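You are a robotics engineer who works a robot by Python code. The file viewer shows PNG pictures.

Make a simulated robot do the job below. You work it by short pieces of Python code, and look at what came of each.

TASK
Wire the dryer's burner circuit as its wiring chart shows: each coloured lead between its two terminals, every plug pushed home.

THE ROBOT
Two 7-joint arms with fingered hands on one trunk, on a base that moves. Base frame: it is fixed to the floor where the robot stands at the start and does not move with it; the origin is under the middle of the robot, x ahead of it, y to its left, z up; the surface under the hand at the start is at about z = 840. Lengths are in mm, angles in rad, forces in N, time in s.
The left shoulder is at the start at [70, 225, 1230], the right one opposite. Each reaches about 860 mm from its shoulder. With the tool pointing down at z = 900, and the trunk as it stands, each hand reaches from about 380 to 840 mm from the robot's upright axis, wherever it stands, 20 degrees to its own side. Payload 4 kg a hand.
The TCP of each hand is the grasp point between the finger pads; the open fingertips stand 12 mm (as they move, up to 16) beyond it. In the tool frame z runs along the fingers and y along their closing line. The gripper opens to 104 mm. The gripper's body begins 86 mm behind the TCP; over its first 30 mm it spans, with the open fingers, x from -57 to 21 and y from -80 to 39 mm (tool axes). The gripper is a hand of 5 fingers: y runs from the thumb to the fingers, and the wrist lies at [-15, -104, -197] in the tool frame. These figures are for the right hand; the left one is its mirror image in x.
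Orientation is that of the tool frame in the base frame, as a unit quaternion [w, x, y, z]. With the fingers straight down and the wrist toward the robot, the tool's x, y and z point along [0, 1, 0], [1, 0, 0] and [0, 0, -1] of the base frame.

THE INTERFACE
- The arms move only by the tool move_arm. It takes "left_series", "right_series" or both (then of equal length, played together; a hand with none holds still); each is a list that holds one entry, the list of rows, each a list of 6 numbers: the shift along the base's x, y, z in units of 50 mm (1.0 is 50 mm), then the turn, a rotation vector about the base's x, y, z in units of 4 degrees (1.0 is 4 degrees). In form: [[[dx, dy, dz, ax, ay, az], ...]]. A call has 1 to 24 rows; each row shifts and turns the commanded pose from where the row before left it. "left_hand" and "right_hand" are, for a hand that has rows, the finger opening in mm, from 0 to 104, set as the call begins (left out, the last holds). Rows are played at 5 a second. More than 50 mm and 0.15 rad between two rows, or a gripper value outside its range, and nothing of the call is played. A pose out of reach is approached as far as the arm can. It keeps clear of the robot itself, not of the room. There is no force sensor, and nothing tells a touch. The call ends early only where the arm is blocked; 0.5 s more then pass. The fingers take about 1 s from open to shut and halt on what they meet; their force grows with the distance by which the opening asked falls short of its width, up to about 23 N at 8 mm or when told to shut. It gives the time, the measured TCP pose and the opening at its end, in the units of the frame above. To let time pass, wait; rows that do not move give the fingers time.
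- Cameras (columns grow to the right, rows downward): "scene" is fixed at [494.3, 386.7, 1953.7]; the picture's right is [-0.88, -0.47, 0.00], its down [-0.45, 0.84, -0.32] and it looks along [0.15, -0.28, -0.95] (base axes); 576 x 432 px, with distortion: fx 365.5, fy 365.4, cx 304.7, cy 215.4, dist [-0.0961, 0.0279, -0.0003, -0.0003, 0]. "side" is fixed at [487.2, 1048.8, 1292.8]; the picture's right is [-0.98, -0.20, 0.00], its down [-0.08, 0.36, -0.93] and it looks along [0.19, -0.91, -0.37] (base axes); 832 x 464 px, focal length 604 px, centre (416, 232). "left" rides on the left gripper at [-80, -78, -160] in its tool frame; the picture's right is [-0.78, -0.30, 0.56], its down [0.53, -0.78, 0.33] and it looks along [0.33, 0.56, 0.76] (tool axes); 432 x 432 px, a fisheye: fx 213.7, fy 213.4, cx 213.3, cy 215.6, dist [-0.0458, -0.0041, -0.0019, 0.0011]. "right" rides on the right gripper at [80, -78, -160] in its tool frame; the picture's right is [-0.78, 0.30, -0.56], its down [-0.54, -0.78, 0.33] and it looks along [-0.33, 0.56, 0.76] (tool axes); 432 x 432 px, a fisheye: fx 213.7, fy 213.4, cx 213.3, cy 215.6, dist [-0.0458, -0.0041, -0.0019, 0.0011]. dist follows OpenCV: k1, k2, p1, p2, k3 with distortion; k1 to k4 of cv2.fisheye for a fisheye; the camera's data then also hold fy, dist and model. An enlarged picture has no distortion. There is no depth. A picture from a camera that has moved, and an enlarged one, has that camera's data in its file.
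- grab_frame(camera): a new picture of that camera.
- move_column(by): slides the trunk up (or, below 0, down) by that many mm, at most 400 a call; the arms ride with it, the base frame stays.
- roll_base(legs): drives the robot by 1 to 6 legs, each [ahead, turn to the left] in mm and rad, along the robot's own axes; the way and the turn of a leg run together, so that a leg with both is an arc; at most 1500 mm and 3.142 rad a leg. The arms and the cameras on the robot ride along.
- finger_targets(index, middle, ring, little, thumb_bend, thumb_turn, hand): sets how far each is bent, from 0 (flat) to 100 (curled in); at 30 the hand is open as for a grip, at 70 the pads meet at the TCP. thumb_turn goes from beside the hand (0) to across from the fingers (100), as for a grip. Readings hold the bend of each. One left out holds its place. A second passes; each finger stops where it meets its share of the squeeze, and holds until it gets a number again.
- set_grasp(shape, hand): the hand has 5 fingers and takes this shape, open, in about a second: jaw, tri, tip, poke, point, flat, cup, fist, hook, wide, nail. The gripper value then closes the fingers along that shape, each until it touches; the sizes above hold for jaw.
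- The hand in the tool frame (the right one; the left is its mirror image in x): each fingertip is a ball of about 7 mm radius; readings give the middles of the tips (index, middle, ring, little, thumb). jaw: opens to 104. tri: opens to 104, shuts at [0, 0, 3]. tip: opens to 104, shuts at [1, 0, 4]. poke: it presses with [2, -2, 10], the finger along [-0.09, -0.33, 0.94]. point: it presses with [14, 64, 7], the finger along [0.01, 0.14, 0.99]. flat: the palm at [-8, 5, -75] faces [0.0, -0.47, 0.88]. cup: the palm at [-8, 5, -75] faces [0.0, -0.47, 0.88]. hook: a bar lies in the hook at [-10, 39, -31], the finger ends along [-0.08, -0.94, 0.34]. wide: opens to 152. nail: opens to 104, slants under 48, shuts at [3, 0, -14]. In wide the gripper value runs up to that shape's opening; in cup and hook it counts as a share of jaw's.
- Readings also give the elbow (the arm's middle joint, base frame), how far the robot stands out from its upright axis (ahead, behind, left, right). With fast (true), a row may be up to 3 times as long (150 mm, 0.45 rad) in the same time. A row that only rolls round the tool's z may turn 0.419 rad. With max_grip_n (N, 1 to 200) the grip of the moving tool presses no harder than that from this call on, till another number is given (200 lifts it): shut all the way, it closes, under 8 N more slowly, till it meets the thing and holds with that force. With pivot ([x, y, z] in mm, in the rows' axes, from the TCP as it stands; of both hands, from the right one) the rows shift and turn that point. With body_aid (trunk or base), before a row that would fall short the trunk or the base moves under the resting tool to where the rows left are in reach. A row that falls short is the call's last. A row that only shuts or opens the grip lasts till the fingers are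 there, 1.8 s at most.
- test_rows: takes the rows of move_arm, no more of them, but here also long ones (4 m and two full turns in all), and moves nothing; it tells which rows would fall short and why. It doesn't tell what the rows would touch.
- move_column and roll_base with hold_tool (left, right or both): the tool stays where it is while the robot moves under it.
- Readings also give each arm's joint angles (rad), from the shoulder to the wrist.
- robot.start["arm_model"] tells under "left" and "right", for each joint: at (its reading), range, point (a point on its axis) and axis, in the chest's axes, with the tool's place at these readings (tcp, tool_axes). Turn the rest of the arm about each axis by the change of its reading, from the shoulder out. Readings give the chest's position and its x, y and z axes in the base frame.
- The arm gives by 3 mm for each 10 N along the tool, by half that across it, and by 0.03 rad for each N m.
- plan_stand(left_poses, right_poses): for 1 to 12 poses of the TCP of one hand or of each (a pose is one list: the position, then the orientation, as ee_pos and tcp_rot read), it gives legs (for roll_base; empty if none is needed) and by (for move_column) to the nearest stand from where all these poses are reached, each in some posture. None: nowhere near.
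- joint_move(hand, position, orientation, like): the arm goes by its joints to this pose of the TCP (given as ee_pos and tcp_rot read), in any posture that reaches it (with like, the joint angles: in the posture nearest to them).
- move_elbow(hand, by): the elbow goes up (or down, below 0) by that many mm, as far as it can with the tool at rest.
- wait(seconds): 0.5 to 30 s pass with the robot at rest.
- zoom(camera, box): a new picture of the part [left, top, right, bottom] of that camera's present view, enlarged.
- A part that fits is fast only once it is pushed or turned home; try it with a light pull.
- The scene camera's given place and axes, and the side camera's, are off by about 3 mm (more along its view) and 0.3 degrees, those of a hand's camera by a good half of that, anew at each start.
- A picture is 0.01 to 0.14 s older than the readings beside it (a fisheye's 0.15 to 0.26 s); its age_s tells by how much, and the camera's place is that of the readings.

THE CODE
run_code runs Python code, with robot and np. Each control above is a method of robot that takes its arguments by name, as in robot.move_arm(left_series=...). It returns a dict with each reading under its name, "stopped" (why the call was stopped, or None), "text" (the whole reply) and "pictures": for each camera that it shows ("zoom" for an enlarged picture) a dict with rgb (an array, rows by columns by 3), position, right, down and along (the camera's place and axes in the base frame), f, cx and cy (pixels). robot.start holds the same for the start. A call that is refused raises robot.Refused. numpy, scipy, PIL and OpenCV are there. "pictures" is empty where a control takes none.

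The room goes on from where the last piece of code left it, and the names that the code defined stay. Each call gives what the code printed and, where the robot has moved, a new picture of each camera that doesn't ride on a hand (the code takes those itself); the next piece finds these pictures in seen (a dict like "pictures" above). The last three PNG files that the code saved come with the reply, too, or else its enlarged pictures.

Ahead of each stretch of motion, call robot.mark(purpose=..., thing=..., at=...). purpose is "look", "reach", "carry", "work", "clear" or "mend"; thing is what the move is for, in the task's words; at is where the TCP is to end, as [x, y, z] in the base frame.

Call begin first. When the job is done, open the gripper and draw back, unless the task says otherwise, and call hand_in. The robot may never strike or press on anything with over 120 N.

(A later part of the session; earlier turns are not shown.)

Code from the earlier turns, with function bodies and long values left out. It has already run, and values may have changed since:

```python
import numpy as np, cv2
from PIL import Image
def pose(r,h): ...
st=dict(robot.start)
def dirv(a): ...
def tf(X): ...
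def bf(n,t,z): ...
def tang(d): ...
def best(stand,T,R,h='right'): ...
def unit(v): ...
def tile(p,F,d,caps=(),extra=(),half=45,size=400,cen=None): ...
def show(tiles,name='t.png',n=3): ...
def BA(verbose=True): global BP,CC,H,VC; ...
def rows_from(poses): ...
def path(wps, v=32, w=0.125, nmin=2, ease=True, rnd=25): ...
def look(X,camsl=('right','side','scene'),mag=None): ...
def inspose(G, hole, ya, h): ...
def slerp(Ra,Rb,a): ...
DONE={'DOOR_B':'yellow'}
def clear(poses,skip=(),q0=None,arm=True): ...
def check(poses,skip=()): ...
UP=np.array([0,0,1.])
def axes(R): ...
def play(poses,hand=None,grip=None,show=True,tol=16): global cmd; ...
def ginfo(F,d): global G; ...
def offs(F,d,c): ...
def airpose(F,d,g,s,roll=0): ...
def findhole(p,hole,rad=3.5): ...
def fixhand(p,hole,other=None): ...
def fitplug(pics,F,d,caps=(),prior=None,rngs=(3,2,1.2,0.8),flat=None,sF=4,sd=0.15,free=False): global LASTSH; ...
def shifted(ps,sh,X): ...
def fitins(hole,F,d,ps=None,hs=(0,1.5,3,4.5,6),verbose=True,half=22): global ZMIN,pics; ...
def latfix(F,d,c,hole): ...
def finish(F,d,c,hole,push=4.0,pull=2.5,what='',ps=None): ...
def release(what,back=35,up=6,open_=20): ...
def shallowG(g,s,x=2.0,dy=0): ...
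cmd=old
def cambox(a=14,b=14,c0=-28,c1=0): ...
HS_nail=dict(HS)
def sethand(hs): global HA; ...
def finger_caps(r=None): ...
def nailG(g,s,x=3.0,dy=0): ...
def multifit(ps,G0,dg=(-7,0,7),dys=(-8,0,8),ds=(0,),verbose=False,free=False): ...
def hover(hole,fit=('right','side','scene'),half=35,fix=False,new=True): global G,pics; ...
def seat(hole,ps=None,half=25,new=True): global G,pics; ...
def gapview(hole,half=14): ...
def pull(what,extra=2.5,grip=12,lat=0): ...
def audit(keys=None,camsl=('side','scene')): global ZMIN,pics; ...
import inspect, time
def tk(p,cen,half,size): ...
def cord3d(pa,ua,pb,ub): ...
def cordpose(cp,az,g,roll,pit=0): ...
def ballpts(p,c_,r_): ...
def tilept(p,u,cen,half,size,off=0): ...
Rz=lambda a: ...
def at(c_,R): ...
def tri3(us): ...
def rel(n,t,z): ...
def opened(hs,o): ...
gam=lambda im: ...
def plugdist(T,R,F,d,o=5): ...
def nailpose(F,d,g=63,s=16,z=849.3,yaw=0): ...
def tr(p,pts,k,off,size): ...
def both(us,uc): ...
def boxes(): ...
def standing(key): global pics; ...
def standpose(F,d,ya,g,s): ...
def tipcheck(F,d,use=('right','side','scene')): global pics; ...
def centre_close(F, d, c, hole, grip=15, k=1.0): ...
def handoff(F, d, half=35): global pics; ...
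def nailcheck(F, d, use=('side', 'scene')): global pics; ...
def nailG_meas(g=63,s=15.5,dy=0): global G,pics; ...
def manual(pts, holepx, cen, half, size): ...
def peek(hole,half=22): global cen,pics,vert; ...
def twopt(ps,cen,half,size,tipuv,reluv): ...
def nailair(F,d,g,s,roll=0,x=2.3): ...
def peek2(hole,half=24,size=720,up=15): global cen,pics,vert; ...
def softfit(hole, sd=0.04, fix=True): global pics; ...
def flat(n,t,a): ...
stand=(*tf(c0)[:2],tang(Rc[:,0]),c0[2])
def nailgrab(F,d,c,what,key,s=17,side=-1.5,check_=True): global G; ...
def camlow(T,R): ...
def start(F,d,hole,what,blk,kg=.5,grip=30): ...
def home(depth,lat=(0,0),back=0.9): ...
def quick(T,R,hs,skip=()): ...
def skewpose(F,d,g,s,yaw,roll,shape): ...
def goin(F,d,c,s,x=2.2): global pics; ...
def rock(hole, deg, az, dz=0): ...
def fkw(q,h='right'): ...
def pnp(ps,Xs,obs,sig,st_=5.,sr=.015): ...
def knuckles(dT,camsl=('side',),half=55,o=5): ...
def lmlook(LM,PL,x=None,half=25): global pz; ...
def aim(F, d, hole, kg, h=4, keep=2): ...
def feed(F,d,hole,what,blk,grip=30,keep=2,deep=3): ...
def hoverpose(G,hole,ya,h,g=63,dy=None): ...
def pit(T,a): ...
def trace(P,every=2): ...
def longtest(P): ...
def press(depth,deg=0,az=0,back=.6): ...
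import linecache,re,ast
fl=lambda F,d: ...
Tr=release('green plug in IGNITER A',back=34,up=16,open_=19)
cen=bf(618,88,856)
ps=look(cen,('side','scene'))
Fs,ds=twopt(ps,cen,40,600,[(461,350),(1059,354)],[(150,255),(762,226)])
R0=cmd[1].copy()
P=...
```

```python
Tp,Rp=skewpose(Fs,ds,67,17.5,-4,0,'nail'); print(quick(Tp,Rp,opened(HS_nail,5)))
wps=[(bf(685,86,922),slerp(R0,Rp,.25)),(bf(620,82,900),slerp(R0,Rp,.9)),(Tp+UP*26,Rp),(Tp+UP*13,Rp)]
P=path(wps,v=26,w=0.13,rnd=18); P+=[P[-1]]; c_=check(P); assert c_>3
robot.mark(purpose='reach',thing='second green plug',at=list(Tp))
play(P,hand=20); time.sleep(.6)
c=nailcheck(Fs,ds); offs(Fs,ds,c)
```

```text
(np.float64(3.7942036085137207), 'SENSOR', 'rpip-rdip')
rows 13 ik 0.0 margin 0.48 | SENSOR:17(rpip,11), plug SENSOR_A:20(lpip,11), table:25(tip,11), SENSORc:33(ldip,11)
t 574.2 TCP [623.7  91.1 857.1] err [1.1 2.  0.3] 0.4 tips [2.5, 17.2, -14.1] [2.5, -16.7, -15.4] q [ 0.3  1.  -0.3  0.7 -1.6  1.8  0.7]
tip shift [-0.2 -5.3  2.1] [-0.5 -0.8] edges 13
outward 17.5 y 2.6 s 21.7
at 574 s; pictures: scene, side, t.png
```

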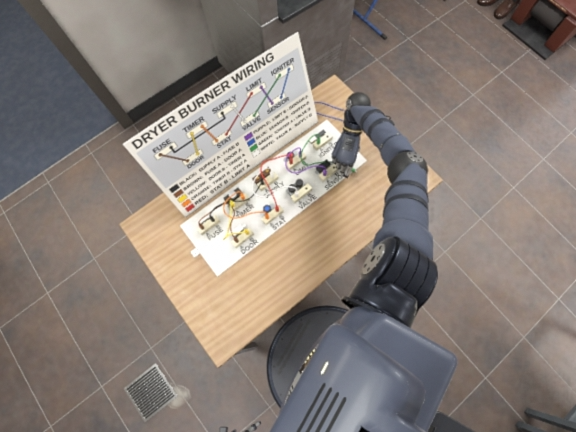

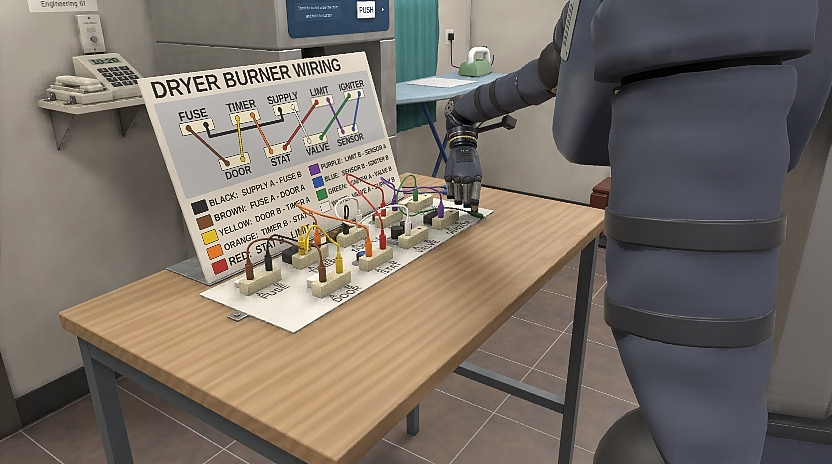

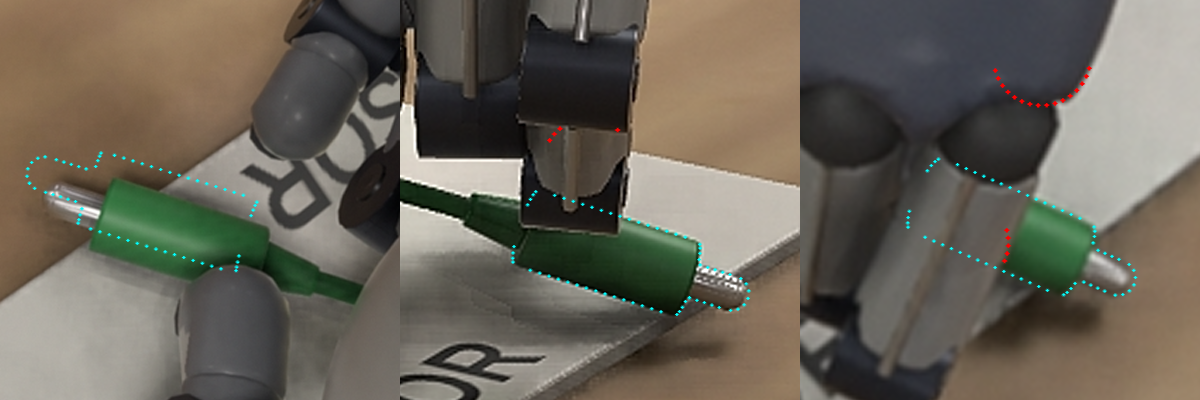

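```python
T0=cmd[0].copy(); T1=T0-UP*6
play([(T0-UP*3,Rp),(T1,Rp),(T1,Rp),(T1,Rp),(T1,Rp)]); time.sleep(.6)
pics=look(Fs-8*ds); 
Fh,dh,n_,e_=fitplug(pics[:1],Fs,ds,caps=finger_caps(),rngs=(5,3,2,1.2,.8),sF=2.5,sd=.02); print('hand true-read',tf(Fs-Fh).round(1),n_,e_)
Tm,Rm_=pose(st,'right'); ft=np.array(st['right_fingertips']); c=Tm+Rm_@((ft[0]+ft[4])/2)+(Fs-Fh); offs(Fs,ds,c)
c0=Tm+Rm_@((ft[0]+ft[4])/2); offs(Fs,ds,c0)
show([tile(pics[0],Fh,dh,half=30,cen=Fs-8*ds)]+[tile(p,Fs,ds,half=30,cen=Fs-8*ds,extra=[c,c0]) for p in pics[1:]])
```

```text
t 575.3 TCP [623.6  88.2 853.6] err [ 0.9 -0.9  2.8] 0.3 tips [2.5, 17.2, -14.1] [2.5, -16.7, -15.4] q [ 0.3  1.  -0.3  0.6 -1.6  1.7  0.7]
hand true-read [-1.5 -1.2  2.4] [50] 0.0574139096505566
outward 14.6 y 0.7 s 20.1
outward 11.7 y 0.6 s 21.2
at 575 s; pictures: scene, side, t.png
```

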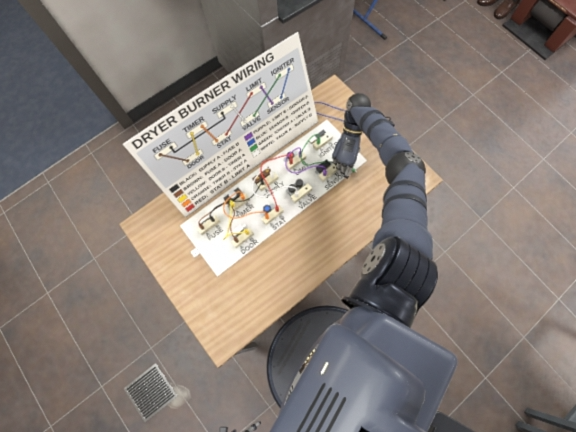

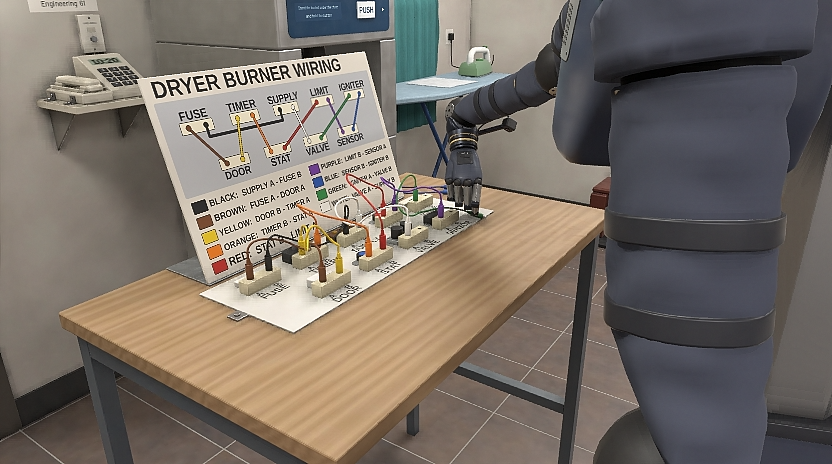

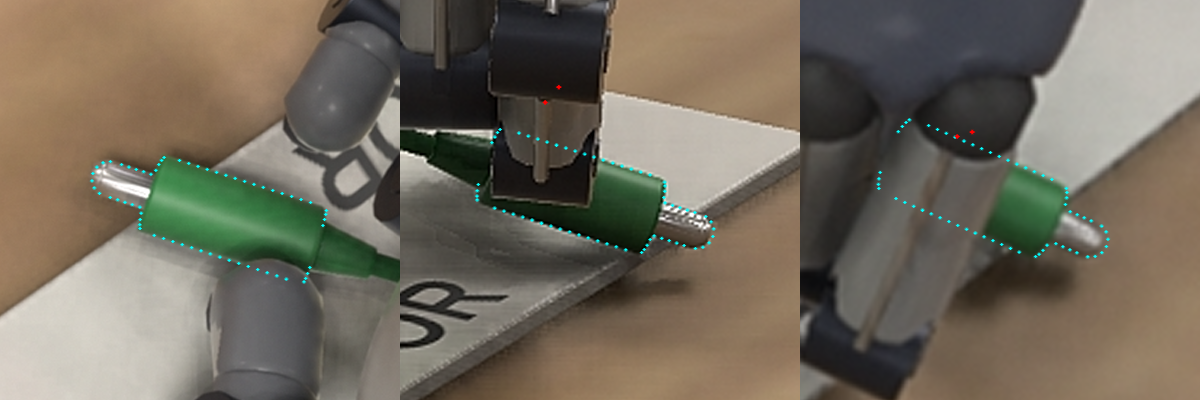

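```python
cm=c0+(c-c0)*.6; dt=Rp.T@ds; outw=Rp@unit(np.array([-dt[2],0,dt[0]])); D=Fs-17.5*ds-outw*2.2-cm; print(tf(D)); T0=cmd[0].copy()
P=[(T0+D*a,Rp) for a in(.4,.8,1,1,1,1)]; check(P); play(P); time.sleep(.6)
pics=look(Fs-8*ds); Fs2,ds2,n_,e_=fitplug(pics[1:],Fs,ds,caps=finger_caps()); print(tf(Fs2),tang(ds2),np.degrees(np.arcsin(ds2[2])))
Fh,dh,n_,e_=fitplug(pics[:1],Fs2,ds2,caps=finger_caps(),rngs=(5,3,2,1.2,.8),sF=2.5,sd=.02); print('hand true-read',tf(Fs2-Fh).round(1),n_,e_)
Tm,Rm_=pose(st,'right'); ft=np.array(st['right_fingertips']); c0=Tm+Rm_@((ft[0]+ft[4])/2); c=c0+(Fs2-Fh); offs(Fs2,ds2,c); offs(Fs2,ds2,c0)
show([tile(pics[0],Fh,dh,half=30,cen=Fs-8*ds)]+[tile(p,Fs2,ds2,half=30,cen=Fs-8*ds,extra=[c,c0]) for p in pics[1:]])
```

```text
[  0.19   0.94 -11.68]
rows 6 ik 0.0 margin 0.39 | SENSOR:0(rdip,2), table:7(tip,2), plug SENSOR_A:15(lmcp,2), SENSORc:17(ldip,2)
t 576.6 TCP [625.8  88.9 841.6] err [ 2.9 -1.1  2.5] 0.3 tips [2.5, 17.2, -14.1] [2.5, -16.7, -15.4] q [ 0.3  1.  -0.3  0.6 -1.6  1.7  0.6]
[609.04  78.72 850.38] -142.56566589253765 -21.29538327619903
hand true-read [-1.5 -0.5  1.6] [60] 0.06214895419467715
outward 1.2 y 1.5 s 18.3
outward -0.9 y 2.0 s 19.2
at 577 s; pictures: scene, side, t.png
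```

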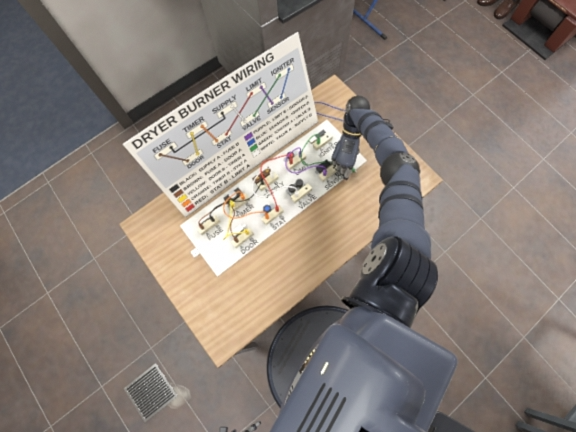

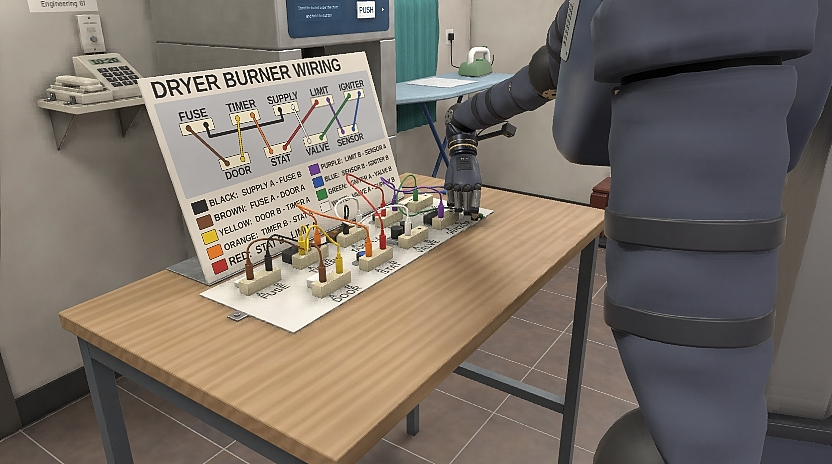

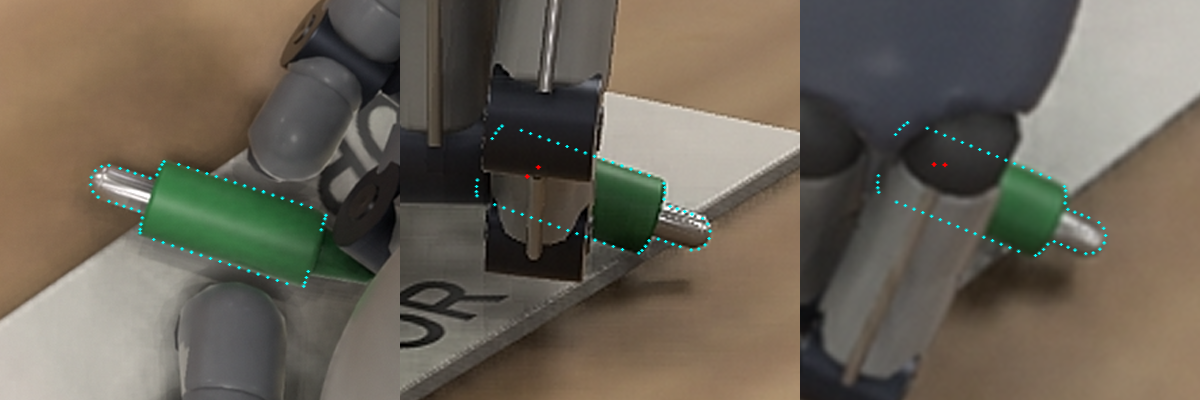

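```python
key='VALVE_B'; hole=H[key]; Tg=cmd[0]-outw*1.4+Rp[:,1]*.8
play([(Tg,Rp)]*5,hand=0,grip=6)
robot.mark(purpose='carry',thing='second green plug to VALVE B',at=list(hole+UP*25))
play([(Tg+UP*z,Rp) for z in(5,13,22,28,28,28)],hand=0,grip=16); time.sleep(.6)
F,d=nailG_meas(68,17,-4)
pz=look(bf(690,150,890),('side','scene'),mag=3.5)
Image.fromarray(pz[0]['rgb']).save('b.png'); Image.fromarray(pz[1]['rgb']).save('c.png')
```

```text
t 578.2 TCP [624.1  90.  842.4] err [ 2.1 -0.4  1.9] 0.4 tips [4.6, 10.2, -14.3] [2.6, -12.1, -15.6] q [ 0.3  1.  -0.3  0.6 -1.6  1.7  0.7]
t 579.5 TCP [623.7  90.7 870.3] err [1.7 0.2 1.8] 0.4 tips [3.1, 8.8, -12.9] [3.1, -11.8, -14.7] q [ 0.2  1.1 -0.2  0.8 -1.5  1.8  0.7]
score 72 gamma 68.4 dy -4.3 s 18.7 outward 0.0 tip dist 20.6
(array([20.5 , -2.44, -6.91]), array([ 0.93, -0.07,  0.37])) [ 2.07 -0.26]
at 580 s; pictures: scene, side, t.png, b.png, c.png
```

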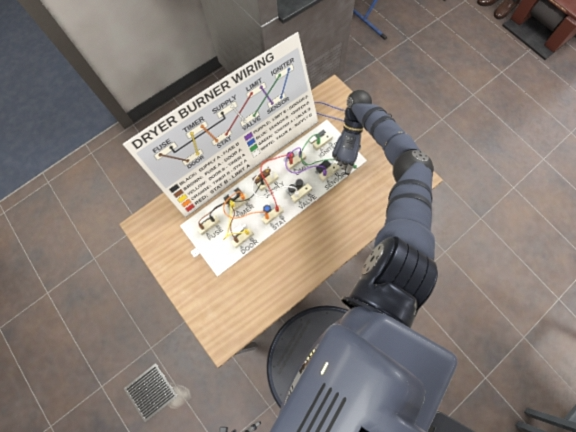

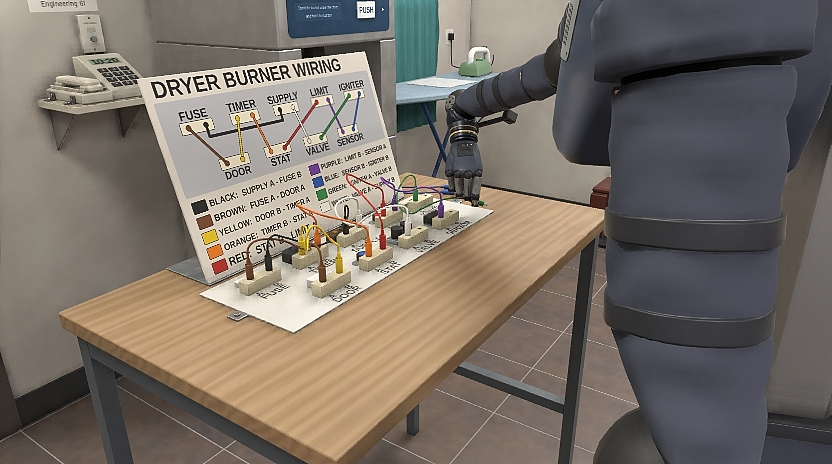

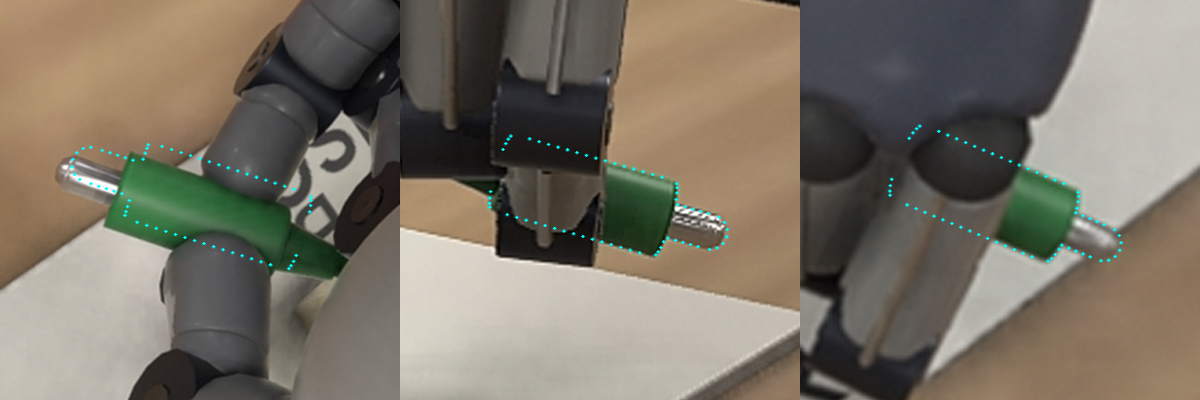

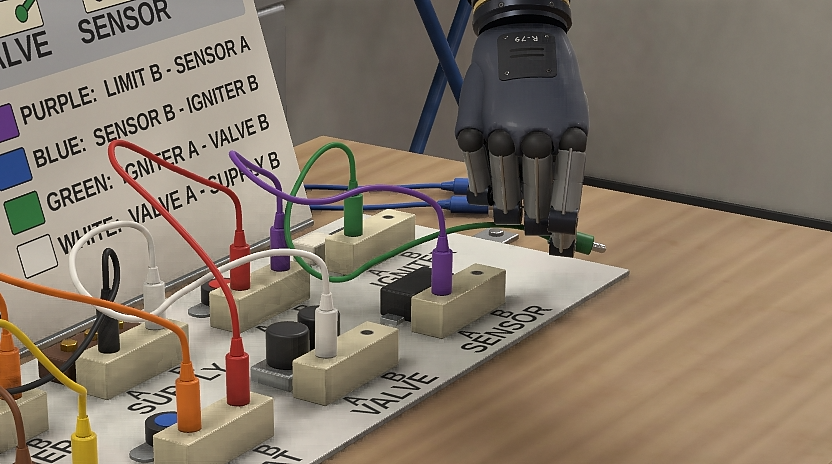

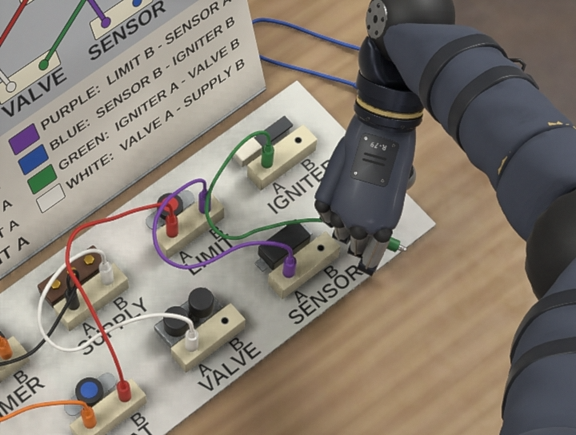

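```python
Th,Rh=hoverpose(nailG(71,18,2,dy=-3),hole,116,8,62.5,dy=-4); R0=cmd[1].copy()
Tend=inspose(nailG(62.5,18,3,dy=-4),hole,116,-10.5)[0]; print(camlow(Tend,Rh)); clear([(Tend,Rh)],skip=['VALVE'],q0=np.array([-.3,1.2,-.5,1.3,0,.9,-.5]))
wps=[(bf(624,100,918),slerp(R0,Rh,.15)),(bf(638,150,970),slerp(R0,Rh,.65)),(bf(654,227,964),Rh),(Th+UP*22-Rh[:,2]*9,Rh),(Th,Rh)]
P=path(wps,v=24,w=0.12); P+=[P[-1]]*2; c_=check(P,skip=['VALVE']); assert c_>3
play(P); time.sleep(.6); peek2(hole,half=22,up=12)
pz=look(bf(690,200,900),('side','scene'),mag=3.5)
Image.fromarray(pz[0]['rgb']).save('b.png'); Image.fromarray(pz[1]['rgb']).save('c.png')
```

```text
(np.float64(20.8), array([530., 111., 862.]), 553)
rows 1 ik 0.0 margin 0.88 | plug VALVE_A:10(idip,0), VALVEc:11(ttip,0), plug SENSOR_A:14(tmcp,0), table:21(cam,0)
rows 18 ik 0.0 margin 0.43 | plug VALVE_A:5(idip,15), plug SENSOR_A:18(tmcp,15), VALVEc:22(ttip,15), SENSOR:36(itip,0)
t 583.2 TCP [674.2 256.2 902.1] err [ 4.4 -0.1  2. ] 0.2 tips [4.2, 8.5, -13.4] [3.1, -11.8, -14.7] q [-0.4  0.6  0.5  1.4 -1.2  1.3  0.2]
at 583 s; pictures: scene, side, u.png, b.png, c.png
```

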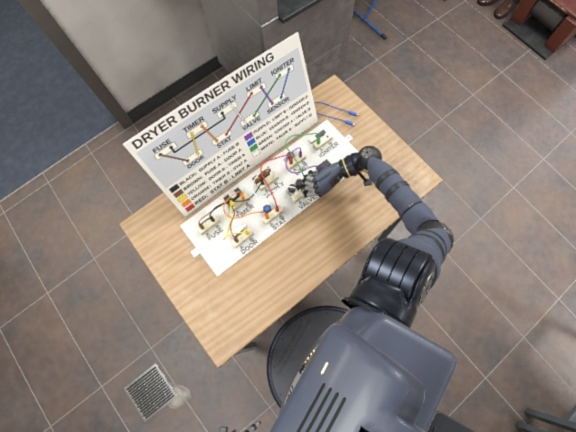

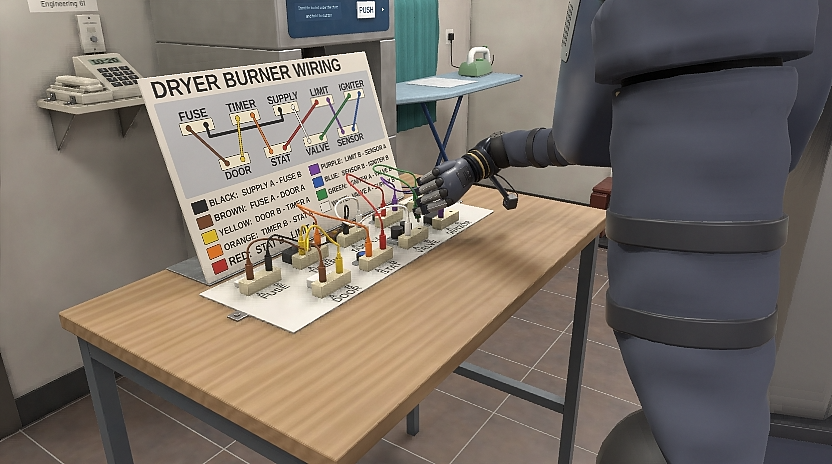

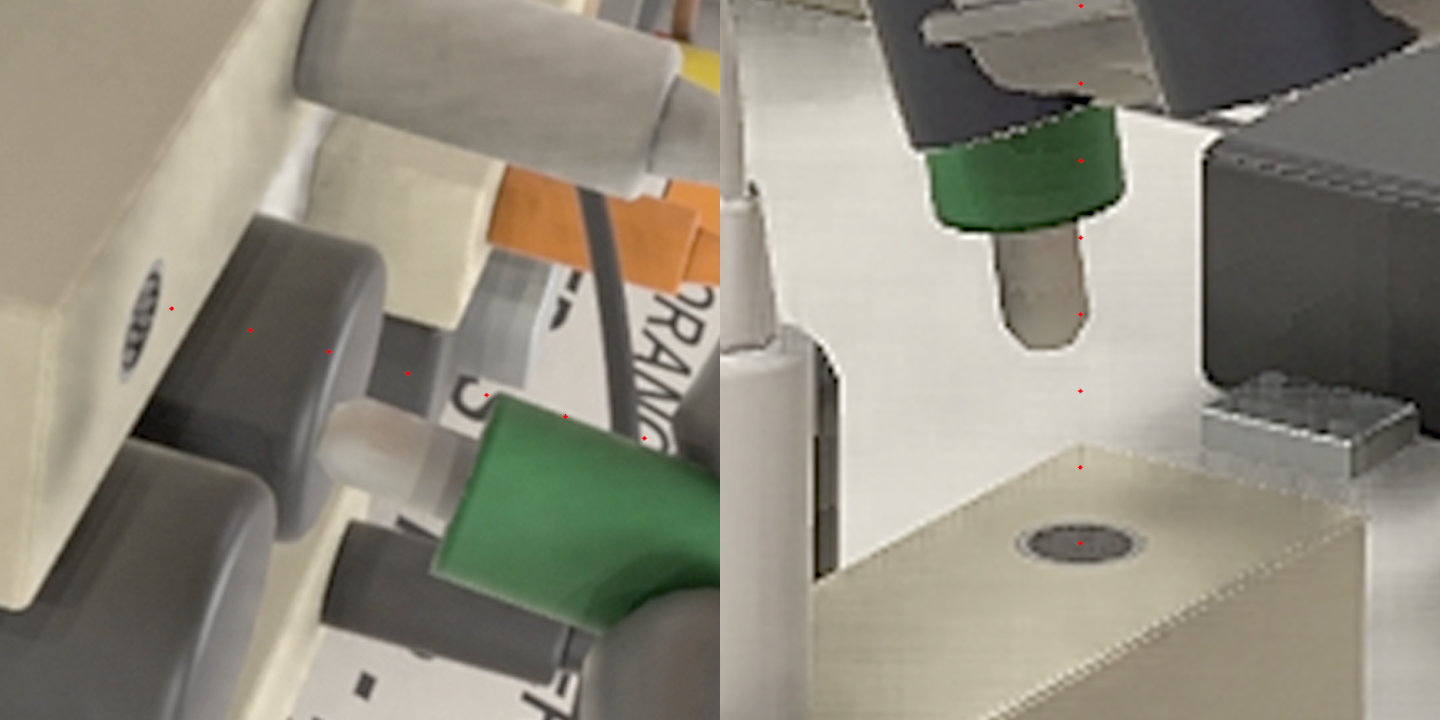

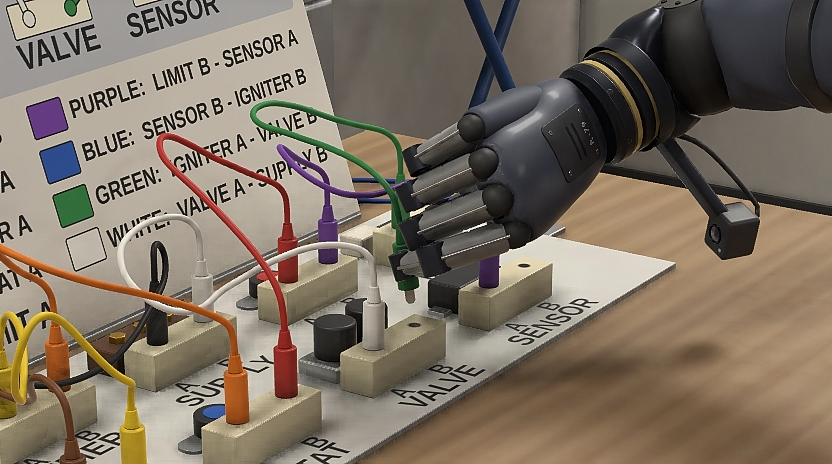

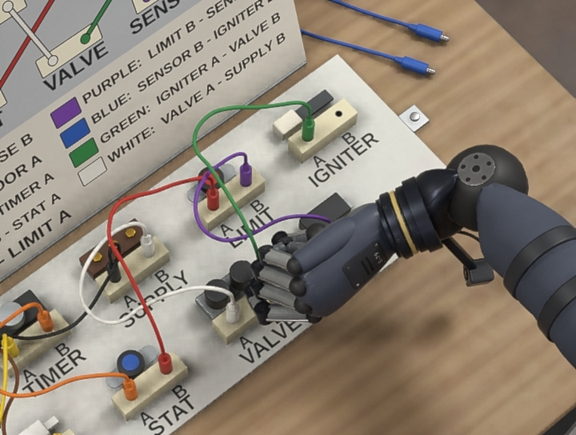

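```python
F,d,sh=manual([[(-10,(321,430)),(0,(466,483)),(8,(593,529))],[(-10,(1048,349)),(0,(1031,201))]],(142,320),cen,22,720); print(sh); ginfo(F,d)
Ta,Ra=aim(F,d,hole,.15,h=3.0,keep=2.5); print(camlow(Ta-UP*14,Ra))
P=path([(Ta,Ra)],v=4,w=0.05,ease=False)+[(Ta,Ra)]*2; check(P,skip=['VALVE']); play(P); time.sleep(.6); peek2(hole,half=20,up=10)
```

```text
tip-hole [ 3.3 -1.3 11.8] tilt [6.6 0.6] res [-0.4 -0.3  0.1 -0.1 -0.2 -0.2 -0.1 -0.2 -0.1 -0.6 -0.2  0.1]
[-1.78  0.72]
gamma 68.6 dy -1.6 s 16.3 outward -0.2 tip dist 20.3
(np.float64(13.7), array([531., 114., 855.]), 555)
rows 5 ik 0.0 margin 0.71 | plug VALVE_A:5(idip,0), VALVEc:16(ttip,2), plug SENSOR_A:17(tmcp,1), table:28(cam,2)
t 584.4 TCP [668.8 256.3 893.4] err [ 2.7 -1.2  1.8] 0.1 tips [4.2, 8.5, -13.4] [3.1, -11.8, -14.7] q [-0.4  0.6  0.5  1.3 -1.2  1.3  0.2]
at 584 s; pictures: scene, side, u.png
```

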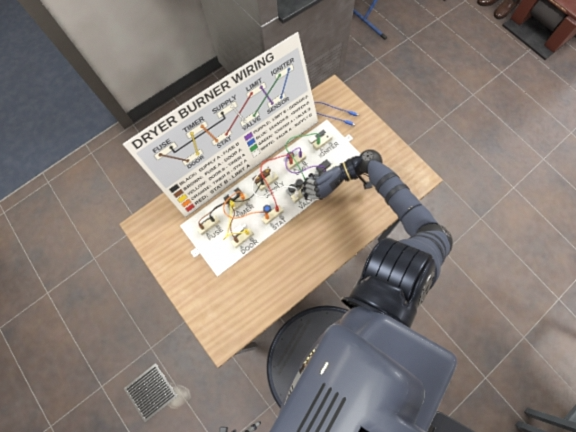

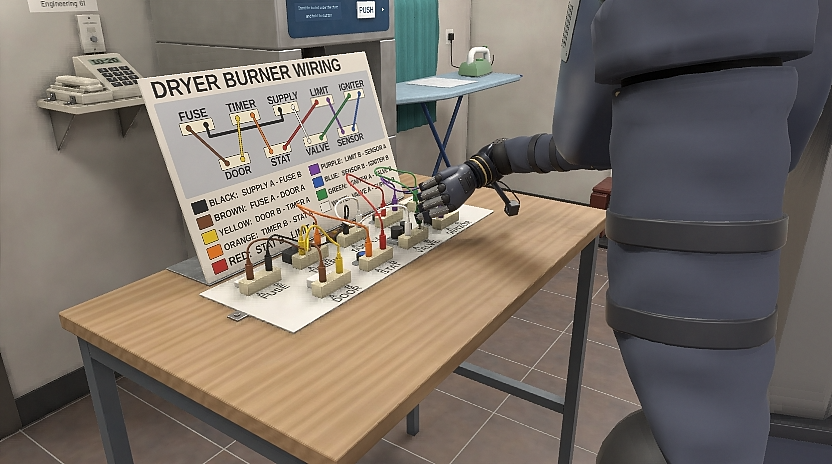

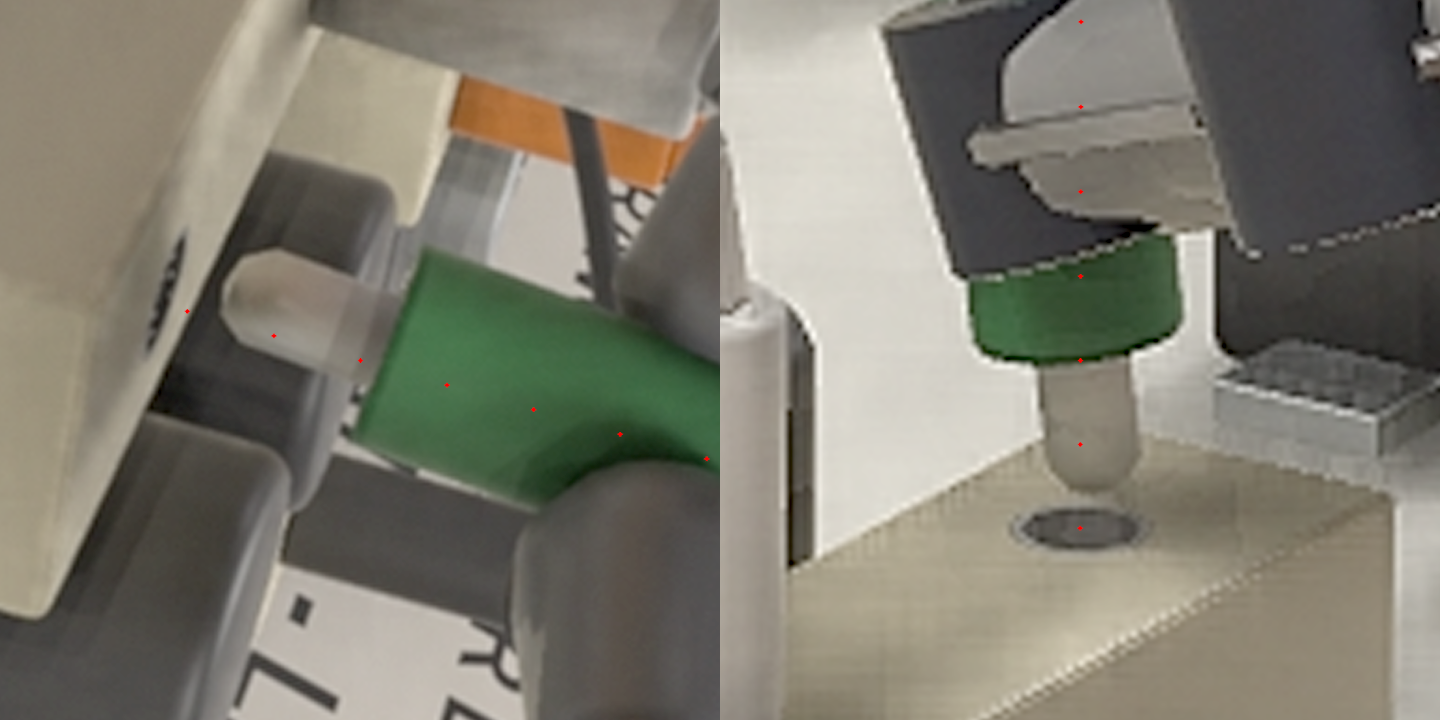

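```python
F,d,sh=manual([[(-10,(225,283)),(0,(390,343)),(8,(528,393))],[(-10,(1097,492)),(0,(1079,329))]],(166,291),cen,20,720)
feed(F,d,hole,'green plug into VALVE B','VALVE',grip=16,deep=1.5)
```

```text
tip-hole [-1.4  0.5  2.7] tilt [6.1 0.9] res [-0.3 -0.2 -0.  -0.1 -0.2 -0.1 -0.1 -0.1 -0.  -0.5 -0.2  0. ]
rows 9 ik 0.0 margin 0.7 | plug VALVE_A:6(idip,0), VALVEc:11(ttip,7), plug SENSOR_A:15(tmcp,5), table:19(cam,7)
lat [-2.4 -1.2  0. ] camera (np.float64(13.4), array([530., 112., 854.]), 554)
t 586.4 TCP [667.7 256.5 887. ] err [2.6 0.7 4.7] 0.1 tips [4.2, 8.5, -13.4] [2.1, -11.6, -14.7] q [-0.4  0.6  0.5  1.3 -1.2  1.3  0.1]
at 586 s; pictures: scene, side, t.png
```

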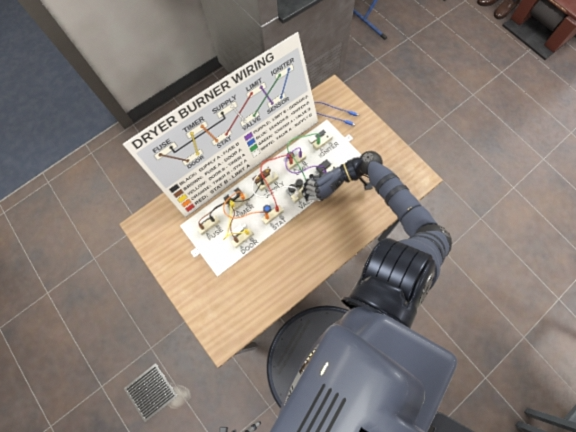

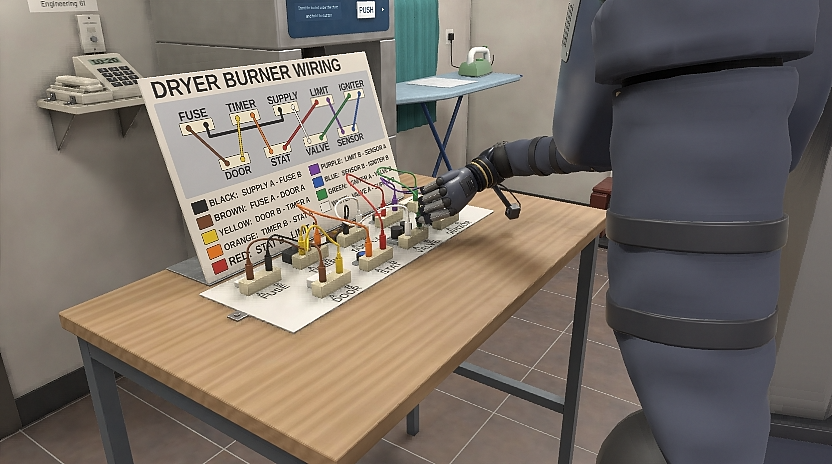

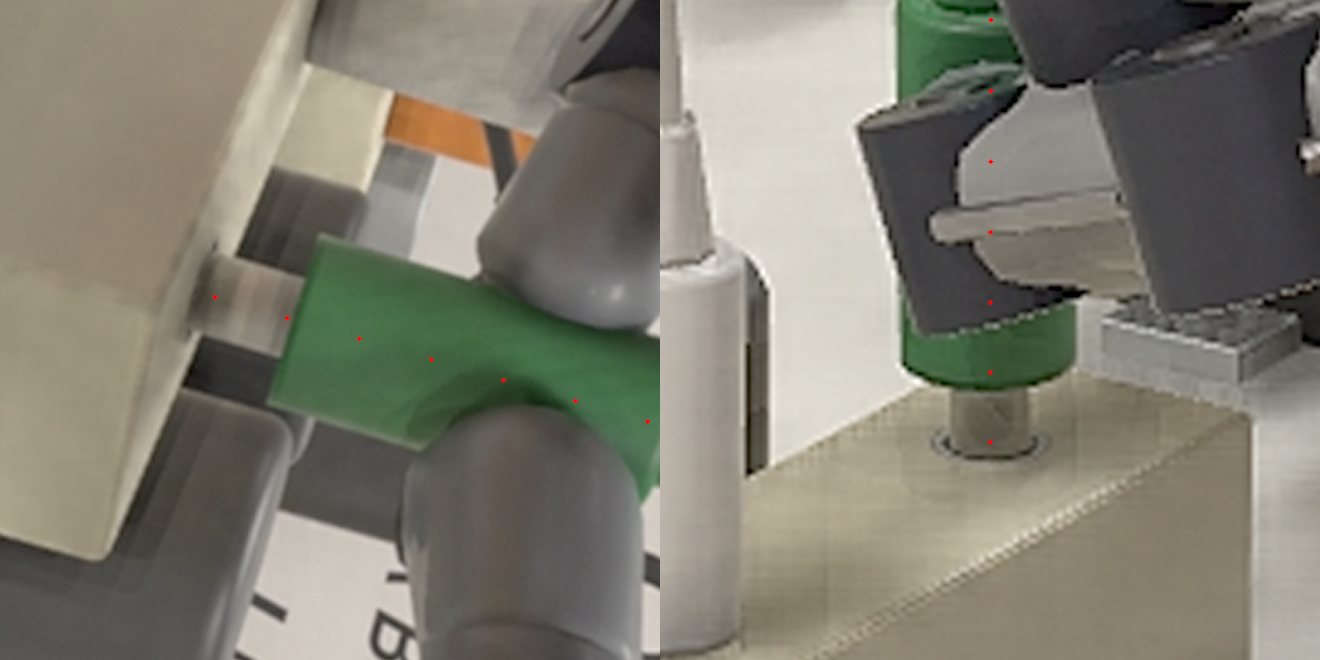

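```python
Ra=cmd[1]; T1=cmd[0]+dirv(-64)*.3+dirv(206)*.7; P=[(T1-UP*9.5*a,Ra) for a in(0,.16,.38,.6,.81,1,1,1)]; check(P,skip=['VALVE']); print(camlow(*P[-1]))
play(P,hand=0,grip=30); time.sleep(.6); peek(hole)
```

```text
rows 8 ik 0.0 margin 0.72 | VALVEc:8(ttip,5), table:9(cam,5), plug VALVE_A:9(idip,0), SENSOR:14(tmcp,5)
(np.float64(8.9), array([530., 111., 850.]), 553)
t 588.2 TCP [666.8 255.2 878.9] err [2.2 0.1 6.1] 0.3 tips [3.8, 8.6, -14.0] [2.1, -11.6, -14.7] q [-0.3  0.6  0.5  1.3 -1.1  1.3  0.1]
at 588 s; pictures: scene, side, t.png
```

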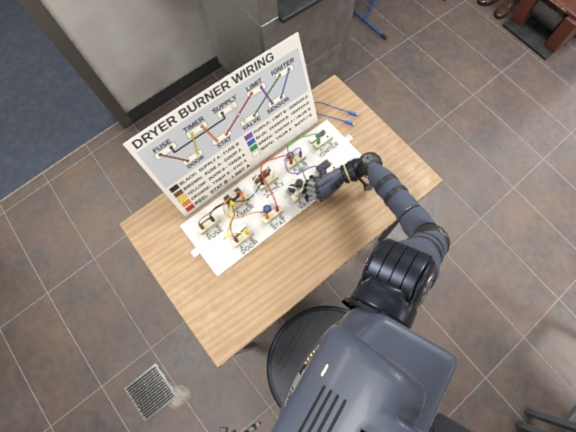

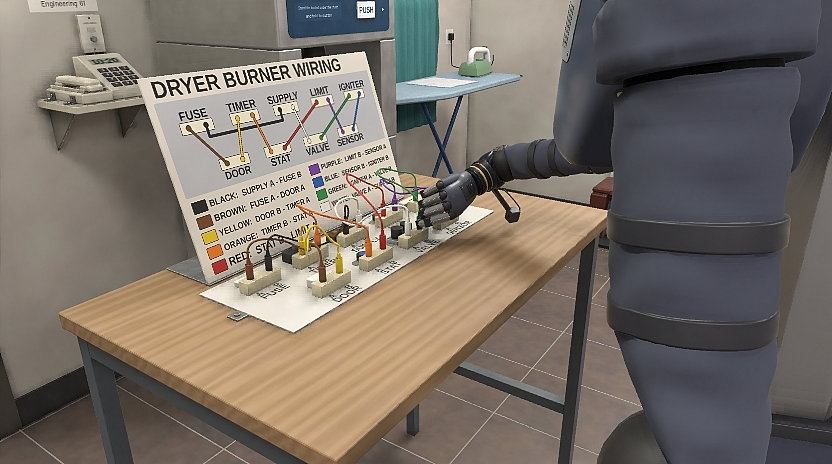

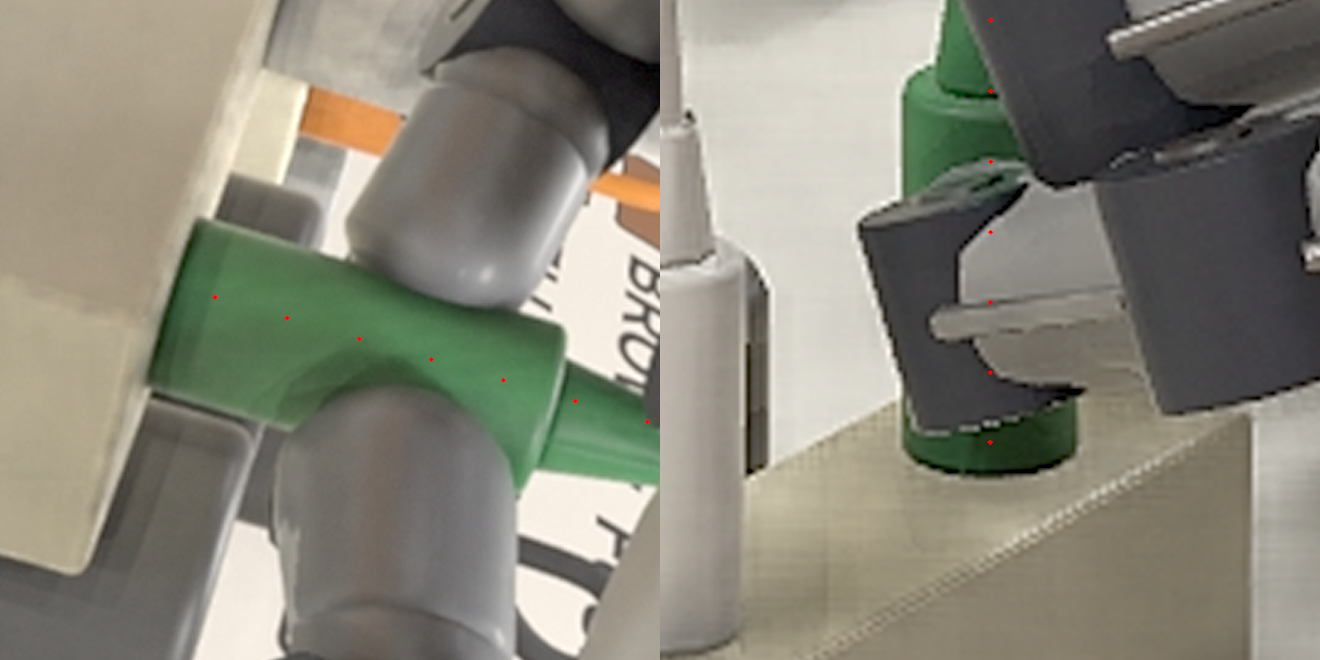

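```python
T1=cmd[0]-UP*1.0; play([(T1,cmd[1])]*2)
pull('green plug in VALVE B',extra=-1.1,grip=14); peek(hole)
pz=look(bf(680,210,900),('side','scene'),mag=4)
Image.fromarray(pz[0]['rgb']).save('b.png'); Image.fromarray(pz[1]['rgb']).save('c.png')
print(st['text'])
```

```text
t 588.7 TCP [666.8 255.2 878.7] err [2.2 0.1 6.9] 0.3 tips [3.8, 8.6, -14.0] [1.9, -11.6, -15.2] q [-0.3  0.6  0.5  1.3 -1.1  1.3  0.1]
t 589.8 TCP [668.1 255.8 879.7] err [3.5 0.6 1.3] 0.1 tips [3.8, 8.4, -13.2] [3.4, -11.9, -15.2] q [-0.3  0.6  0.5  1.3 -1.1  1.3  0.1]
time_s: 589.8
left_ee_pos: [520.9, 769.3, 508.5]
left_tcp_rot: [0.006, 0.262, 0.923, -0.282]
left_finger_gap: 103.5
left_shape: jaw
left_bend: [30.0, 30.0, 30.0, 30.0, 30.0, 97.0]
left_fingertips: [[-5.4, 57.9, 2.6], [11.3, 59.1, 4.0], [27.6, 60.5, -1.5], [43.4, 57.0, -19.5], [-0.4, -59.3, 1.8]]
left_joint angles: [-0.161, 0.215, 0.024, 0.518, 0.864, -0.257, 0.312]
left_elbow: [391.0, 744.8, 1017.5]
right_ee_pos: [715.2, -17.8, 879.7]
right_tcp_rot: [0.524, -0.008, 0.85, 0.047]
right_finger_gap: 5.0
right_shape: nail
right_bend: [75.0, 100.0, 100.0, 100.0, 50.0, 100.0]
right_fingertips: [[3.8, 8.4, -13.2], [-8.0, -1.4, -57.8], [-25.0, -4.0, -66.1], [-36.7, -5.8, -70.3], [3.4, -11.9, -15.2]]
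right_joint angles: [-0.342, 0.578, 0.475, 1.29, -1.148, 1.319, 0.127]
right_elbow: [319.2, 39.3, 1075.3]
right joints allow a turn about the tool's z of: [5.934, -2.094]
trunk travel left (down, up): [-834.0, 106.0]
robot x, y, heading: [343.7, 453.3, -0.038]
stands out: [393.0, 270.0, 414.0, 637.0]
chest position: [339.9, 451.4, 1338.8]
chest axes: [[0.9992, -0.0409, -0.0001], [0.0409, 0.9992, -0.0005], [0.0001, 0.0005, 1.0]]
at 590 s; pictures: scene, side, t.png, b.png, c.png
```

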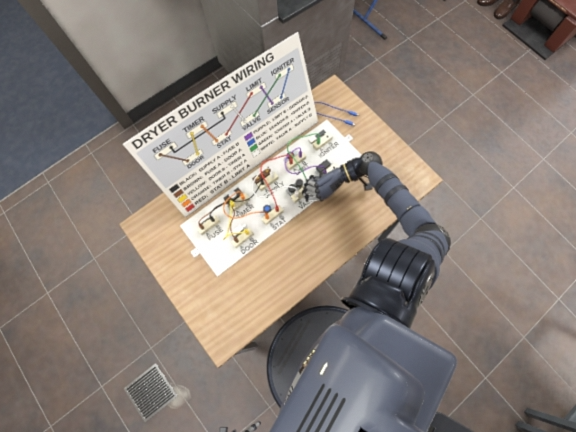

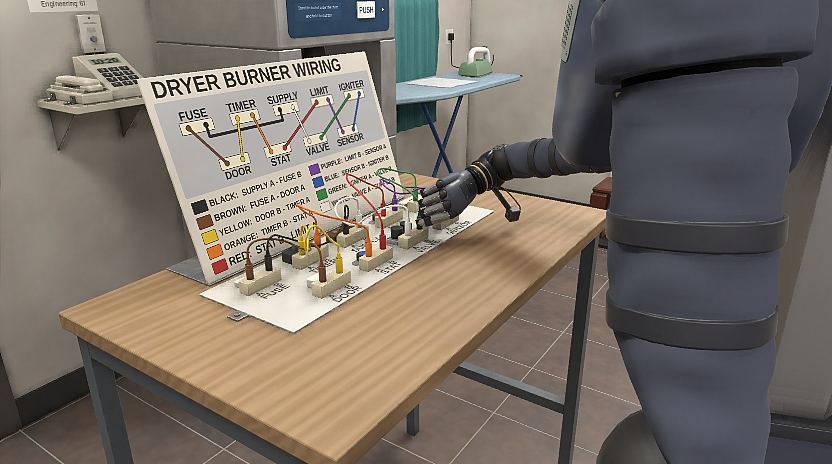

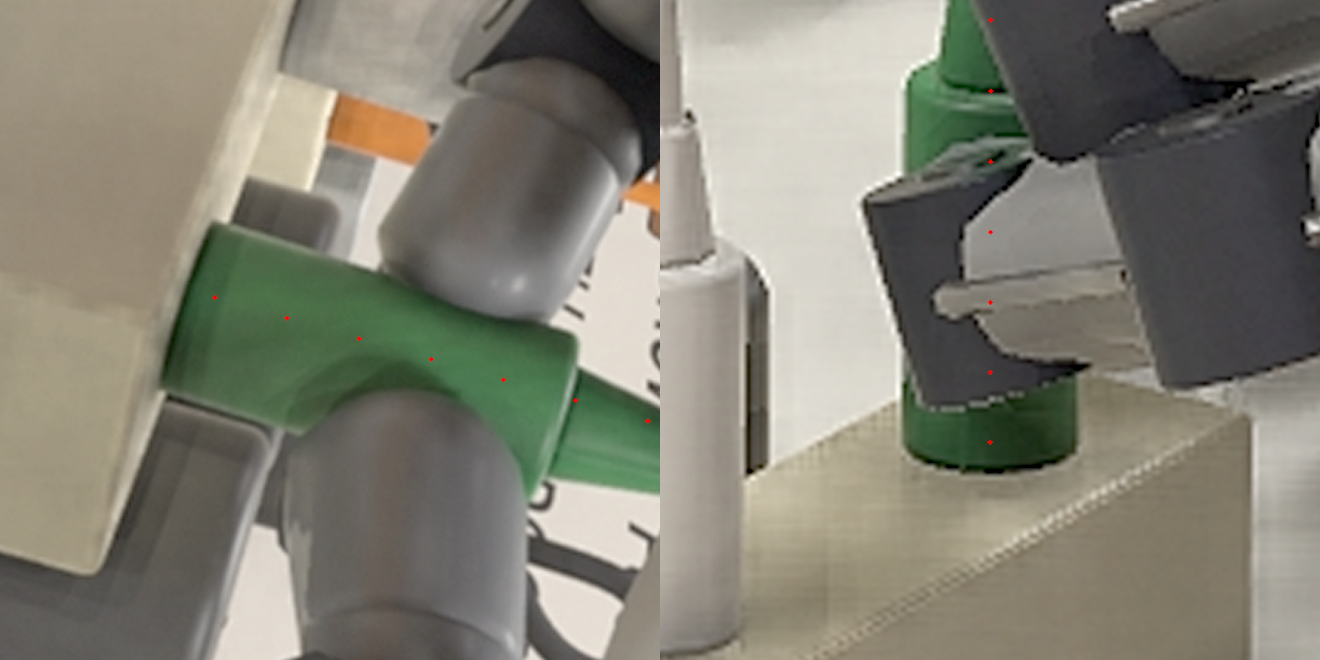

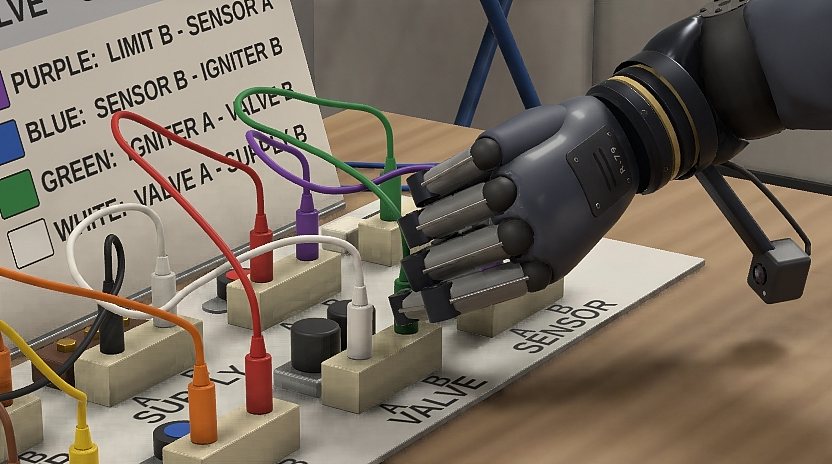

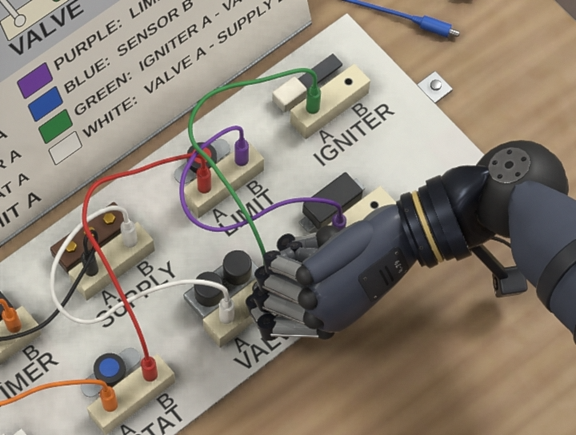

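```python
DONE['VALVE_B']=1
pl=robot.grab_frame(camera='left')['pictures']['left']; Image.fromarray(cv2.resize(pl['rgb'],None,fx=2,fy=2,interpolation=cv2.INTER_CUBIC)).save('a.png')
print(tf(pl['position']),tf(pl['along']),tf(pl['right']),tf(pl['down']))
print(robot.start['stands out'])
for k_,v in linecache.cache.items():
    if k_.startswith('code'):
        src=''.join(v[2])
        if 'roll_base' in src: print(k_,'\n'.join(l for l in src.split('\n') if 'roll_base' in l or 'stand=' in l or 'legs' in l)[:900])
```

```text
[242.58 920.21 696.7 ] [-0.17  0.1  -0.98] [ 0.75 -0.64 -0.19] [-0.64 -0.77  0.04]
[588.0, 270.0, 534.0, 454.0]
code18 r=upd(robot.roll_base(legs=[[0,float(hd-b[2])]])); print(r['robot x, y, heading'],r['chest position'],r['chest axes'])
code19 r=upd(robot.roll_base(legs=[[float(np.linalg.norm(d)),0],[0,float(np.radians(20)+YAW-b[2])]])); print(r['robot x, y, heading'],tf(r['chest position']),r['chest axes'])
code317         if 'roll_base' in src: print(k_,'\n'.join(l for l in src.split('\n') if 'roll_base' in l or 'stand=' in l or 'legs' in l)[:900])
at 590 s; pictures: a.png
```

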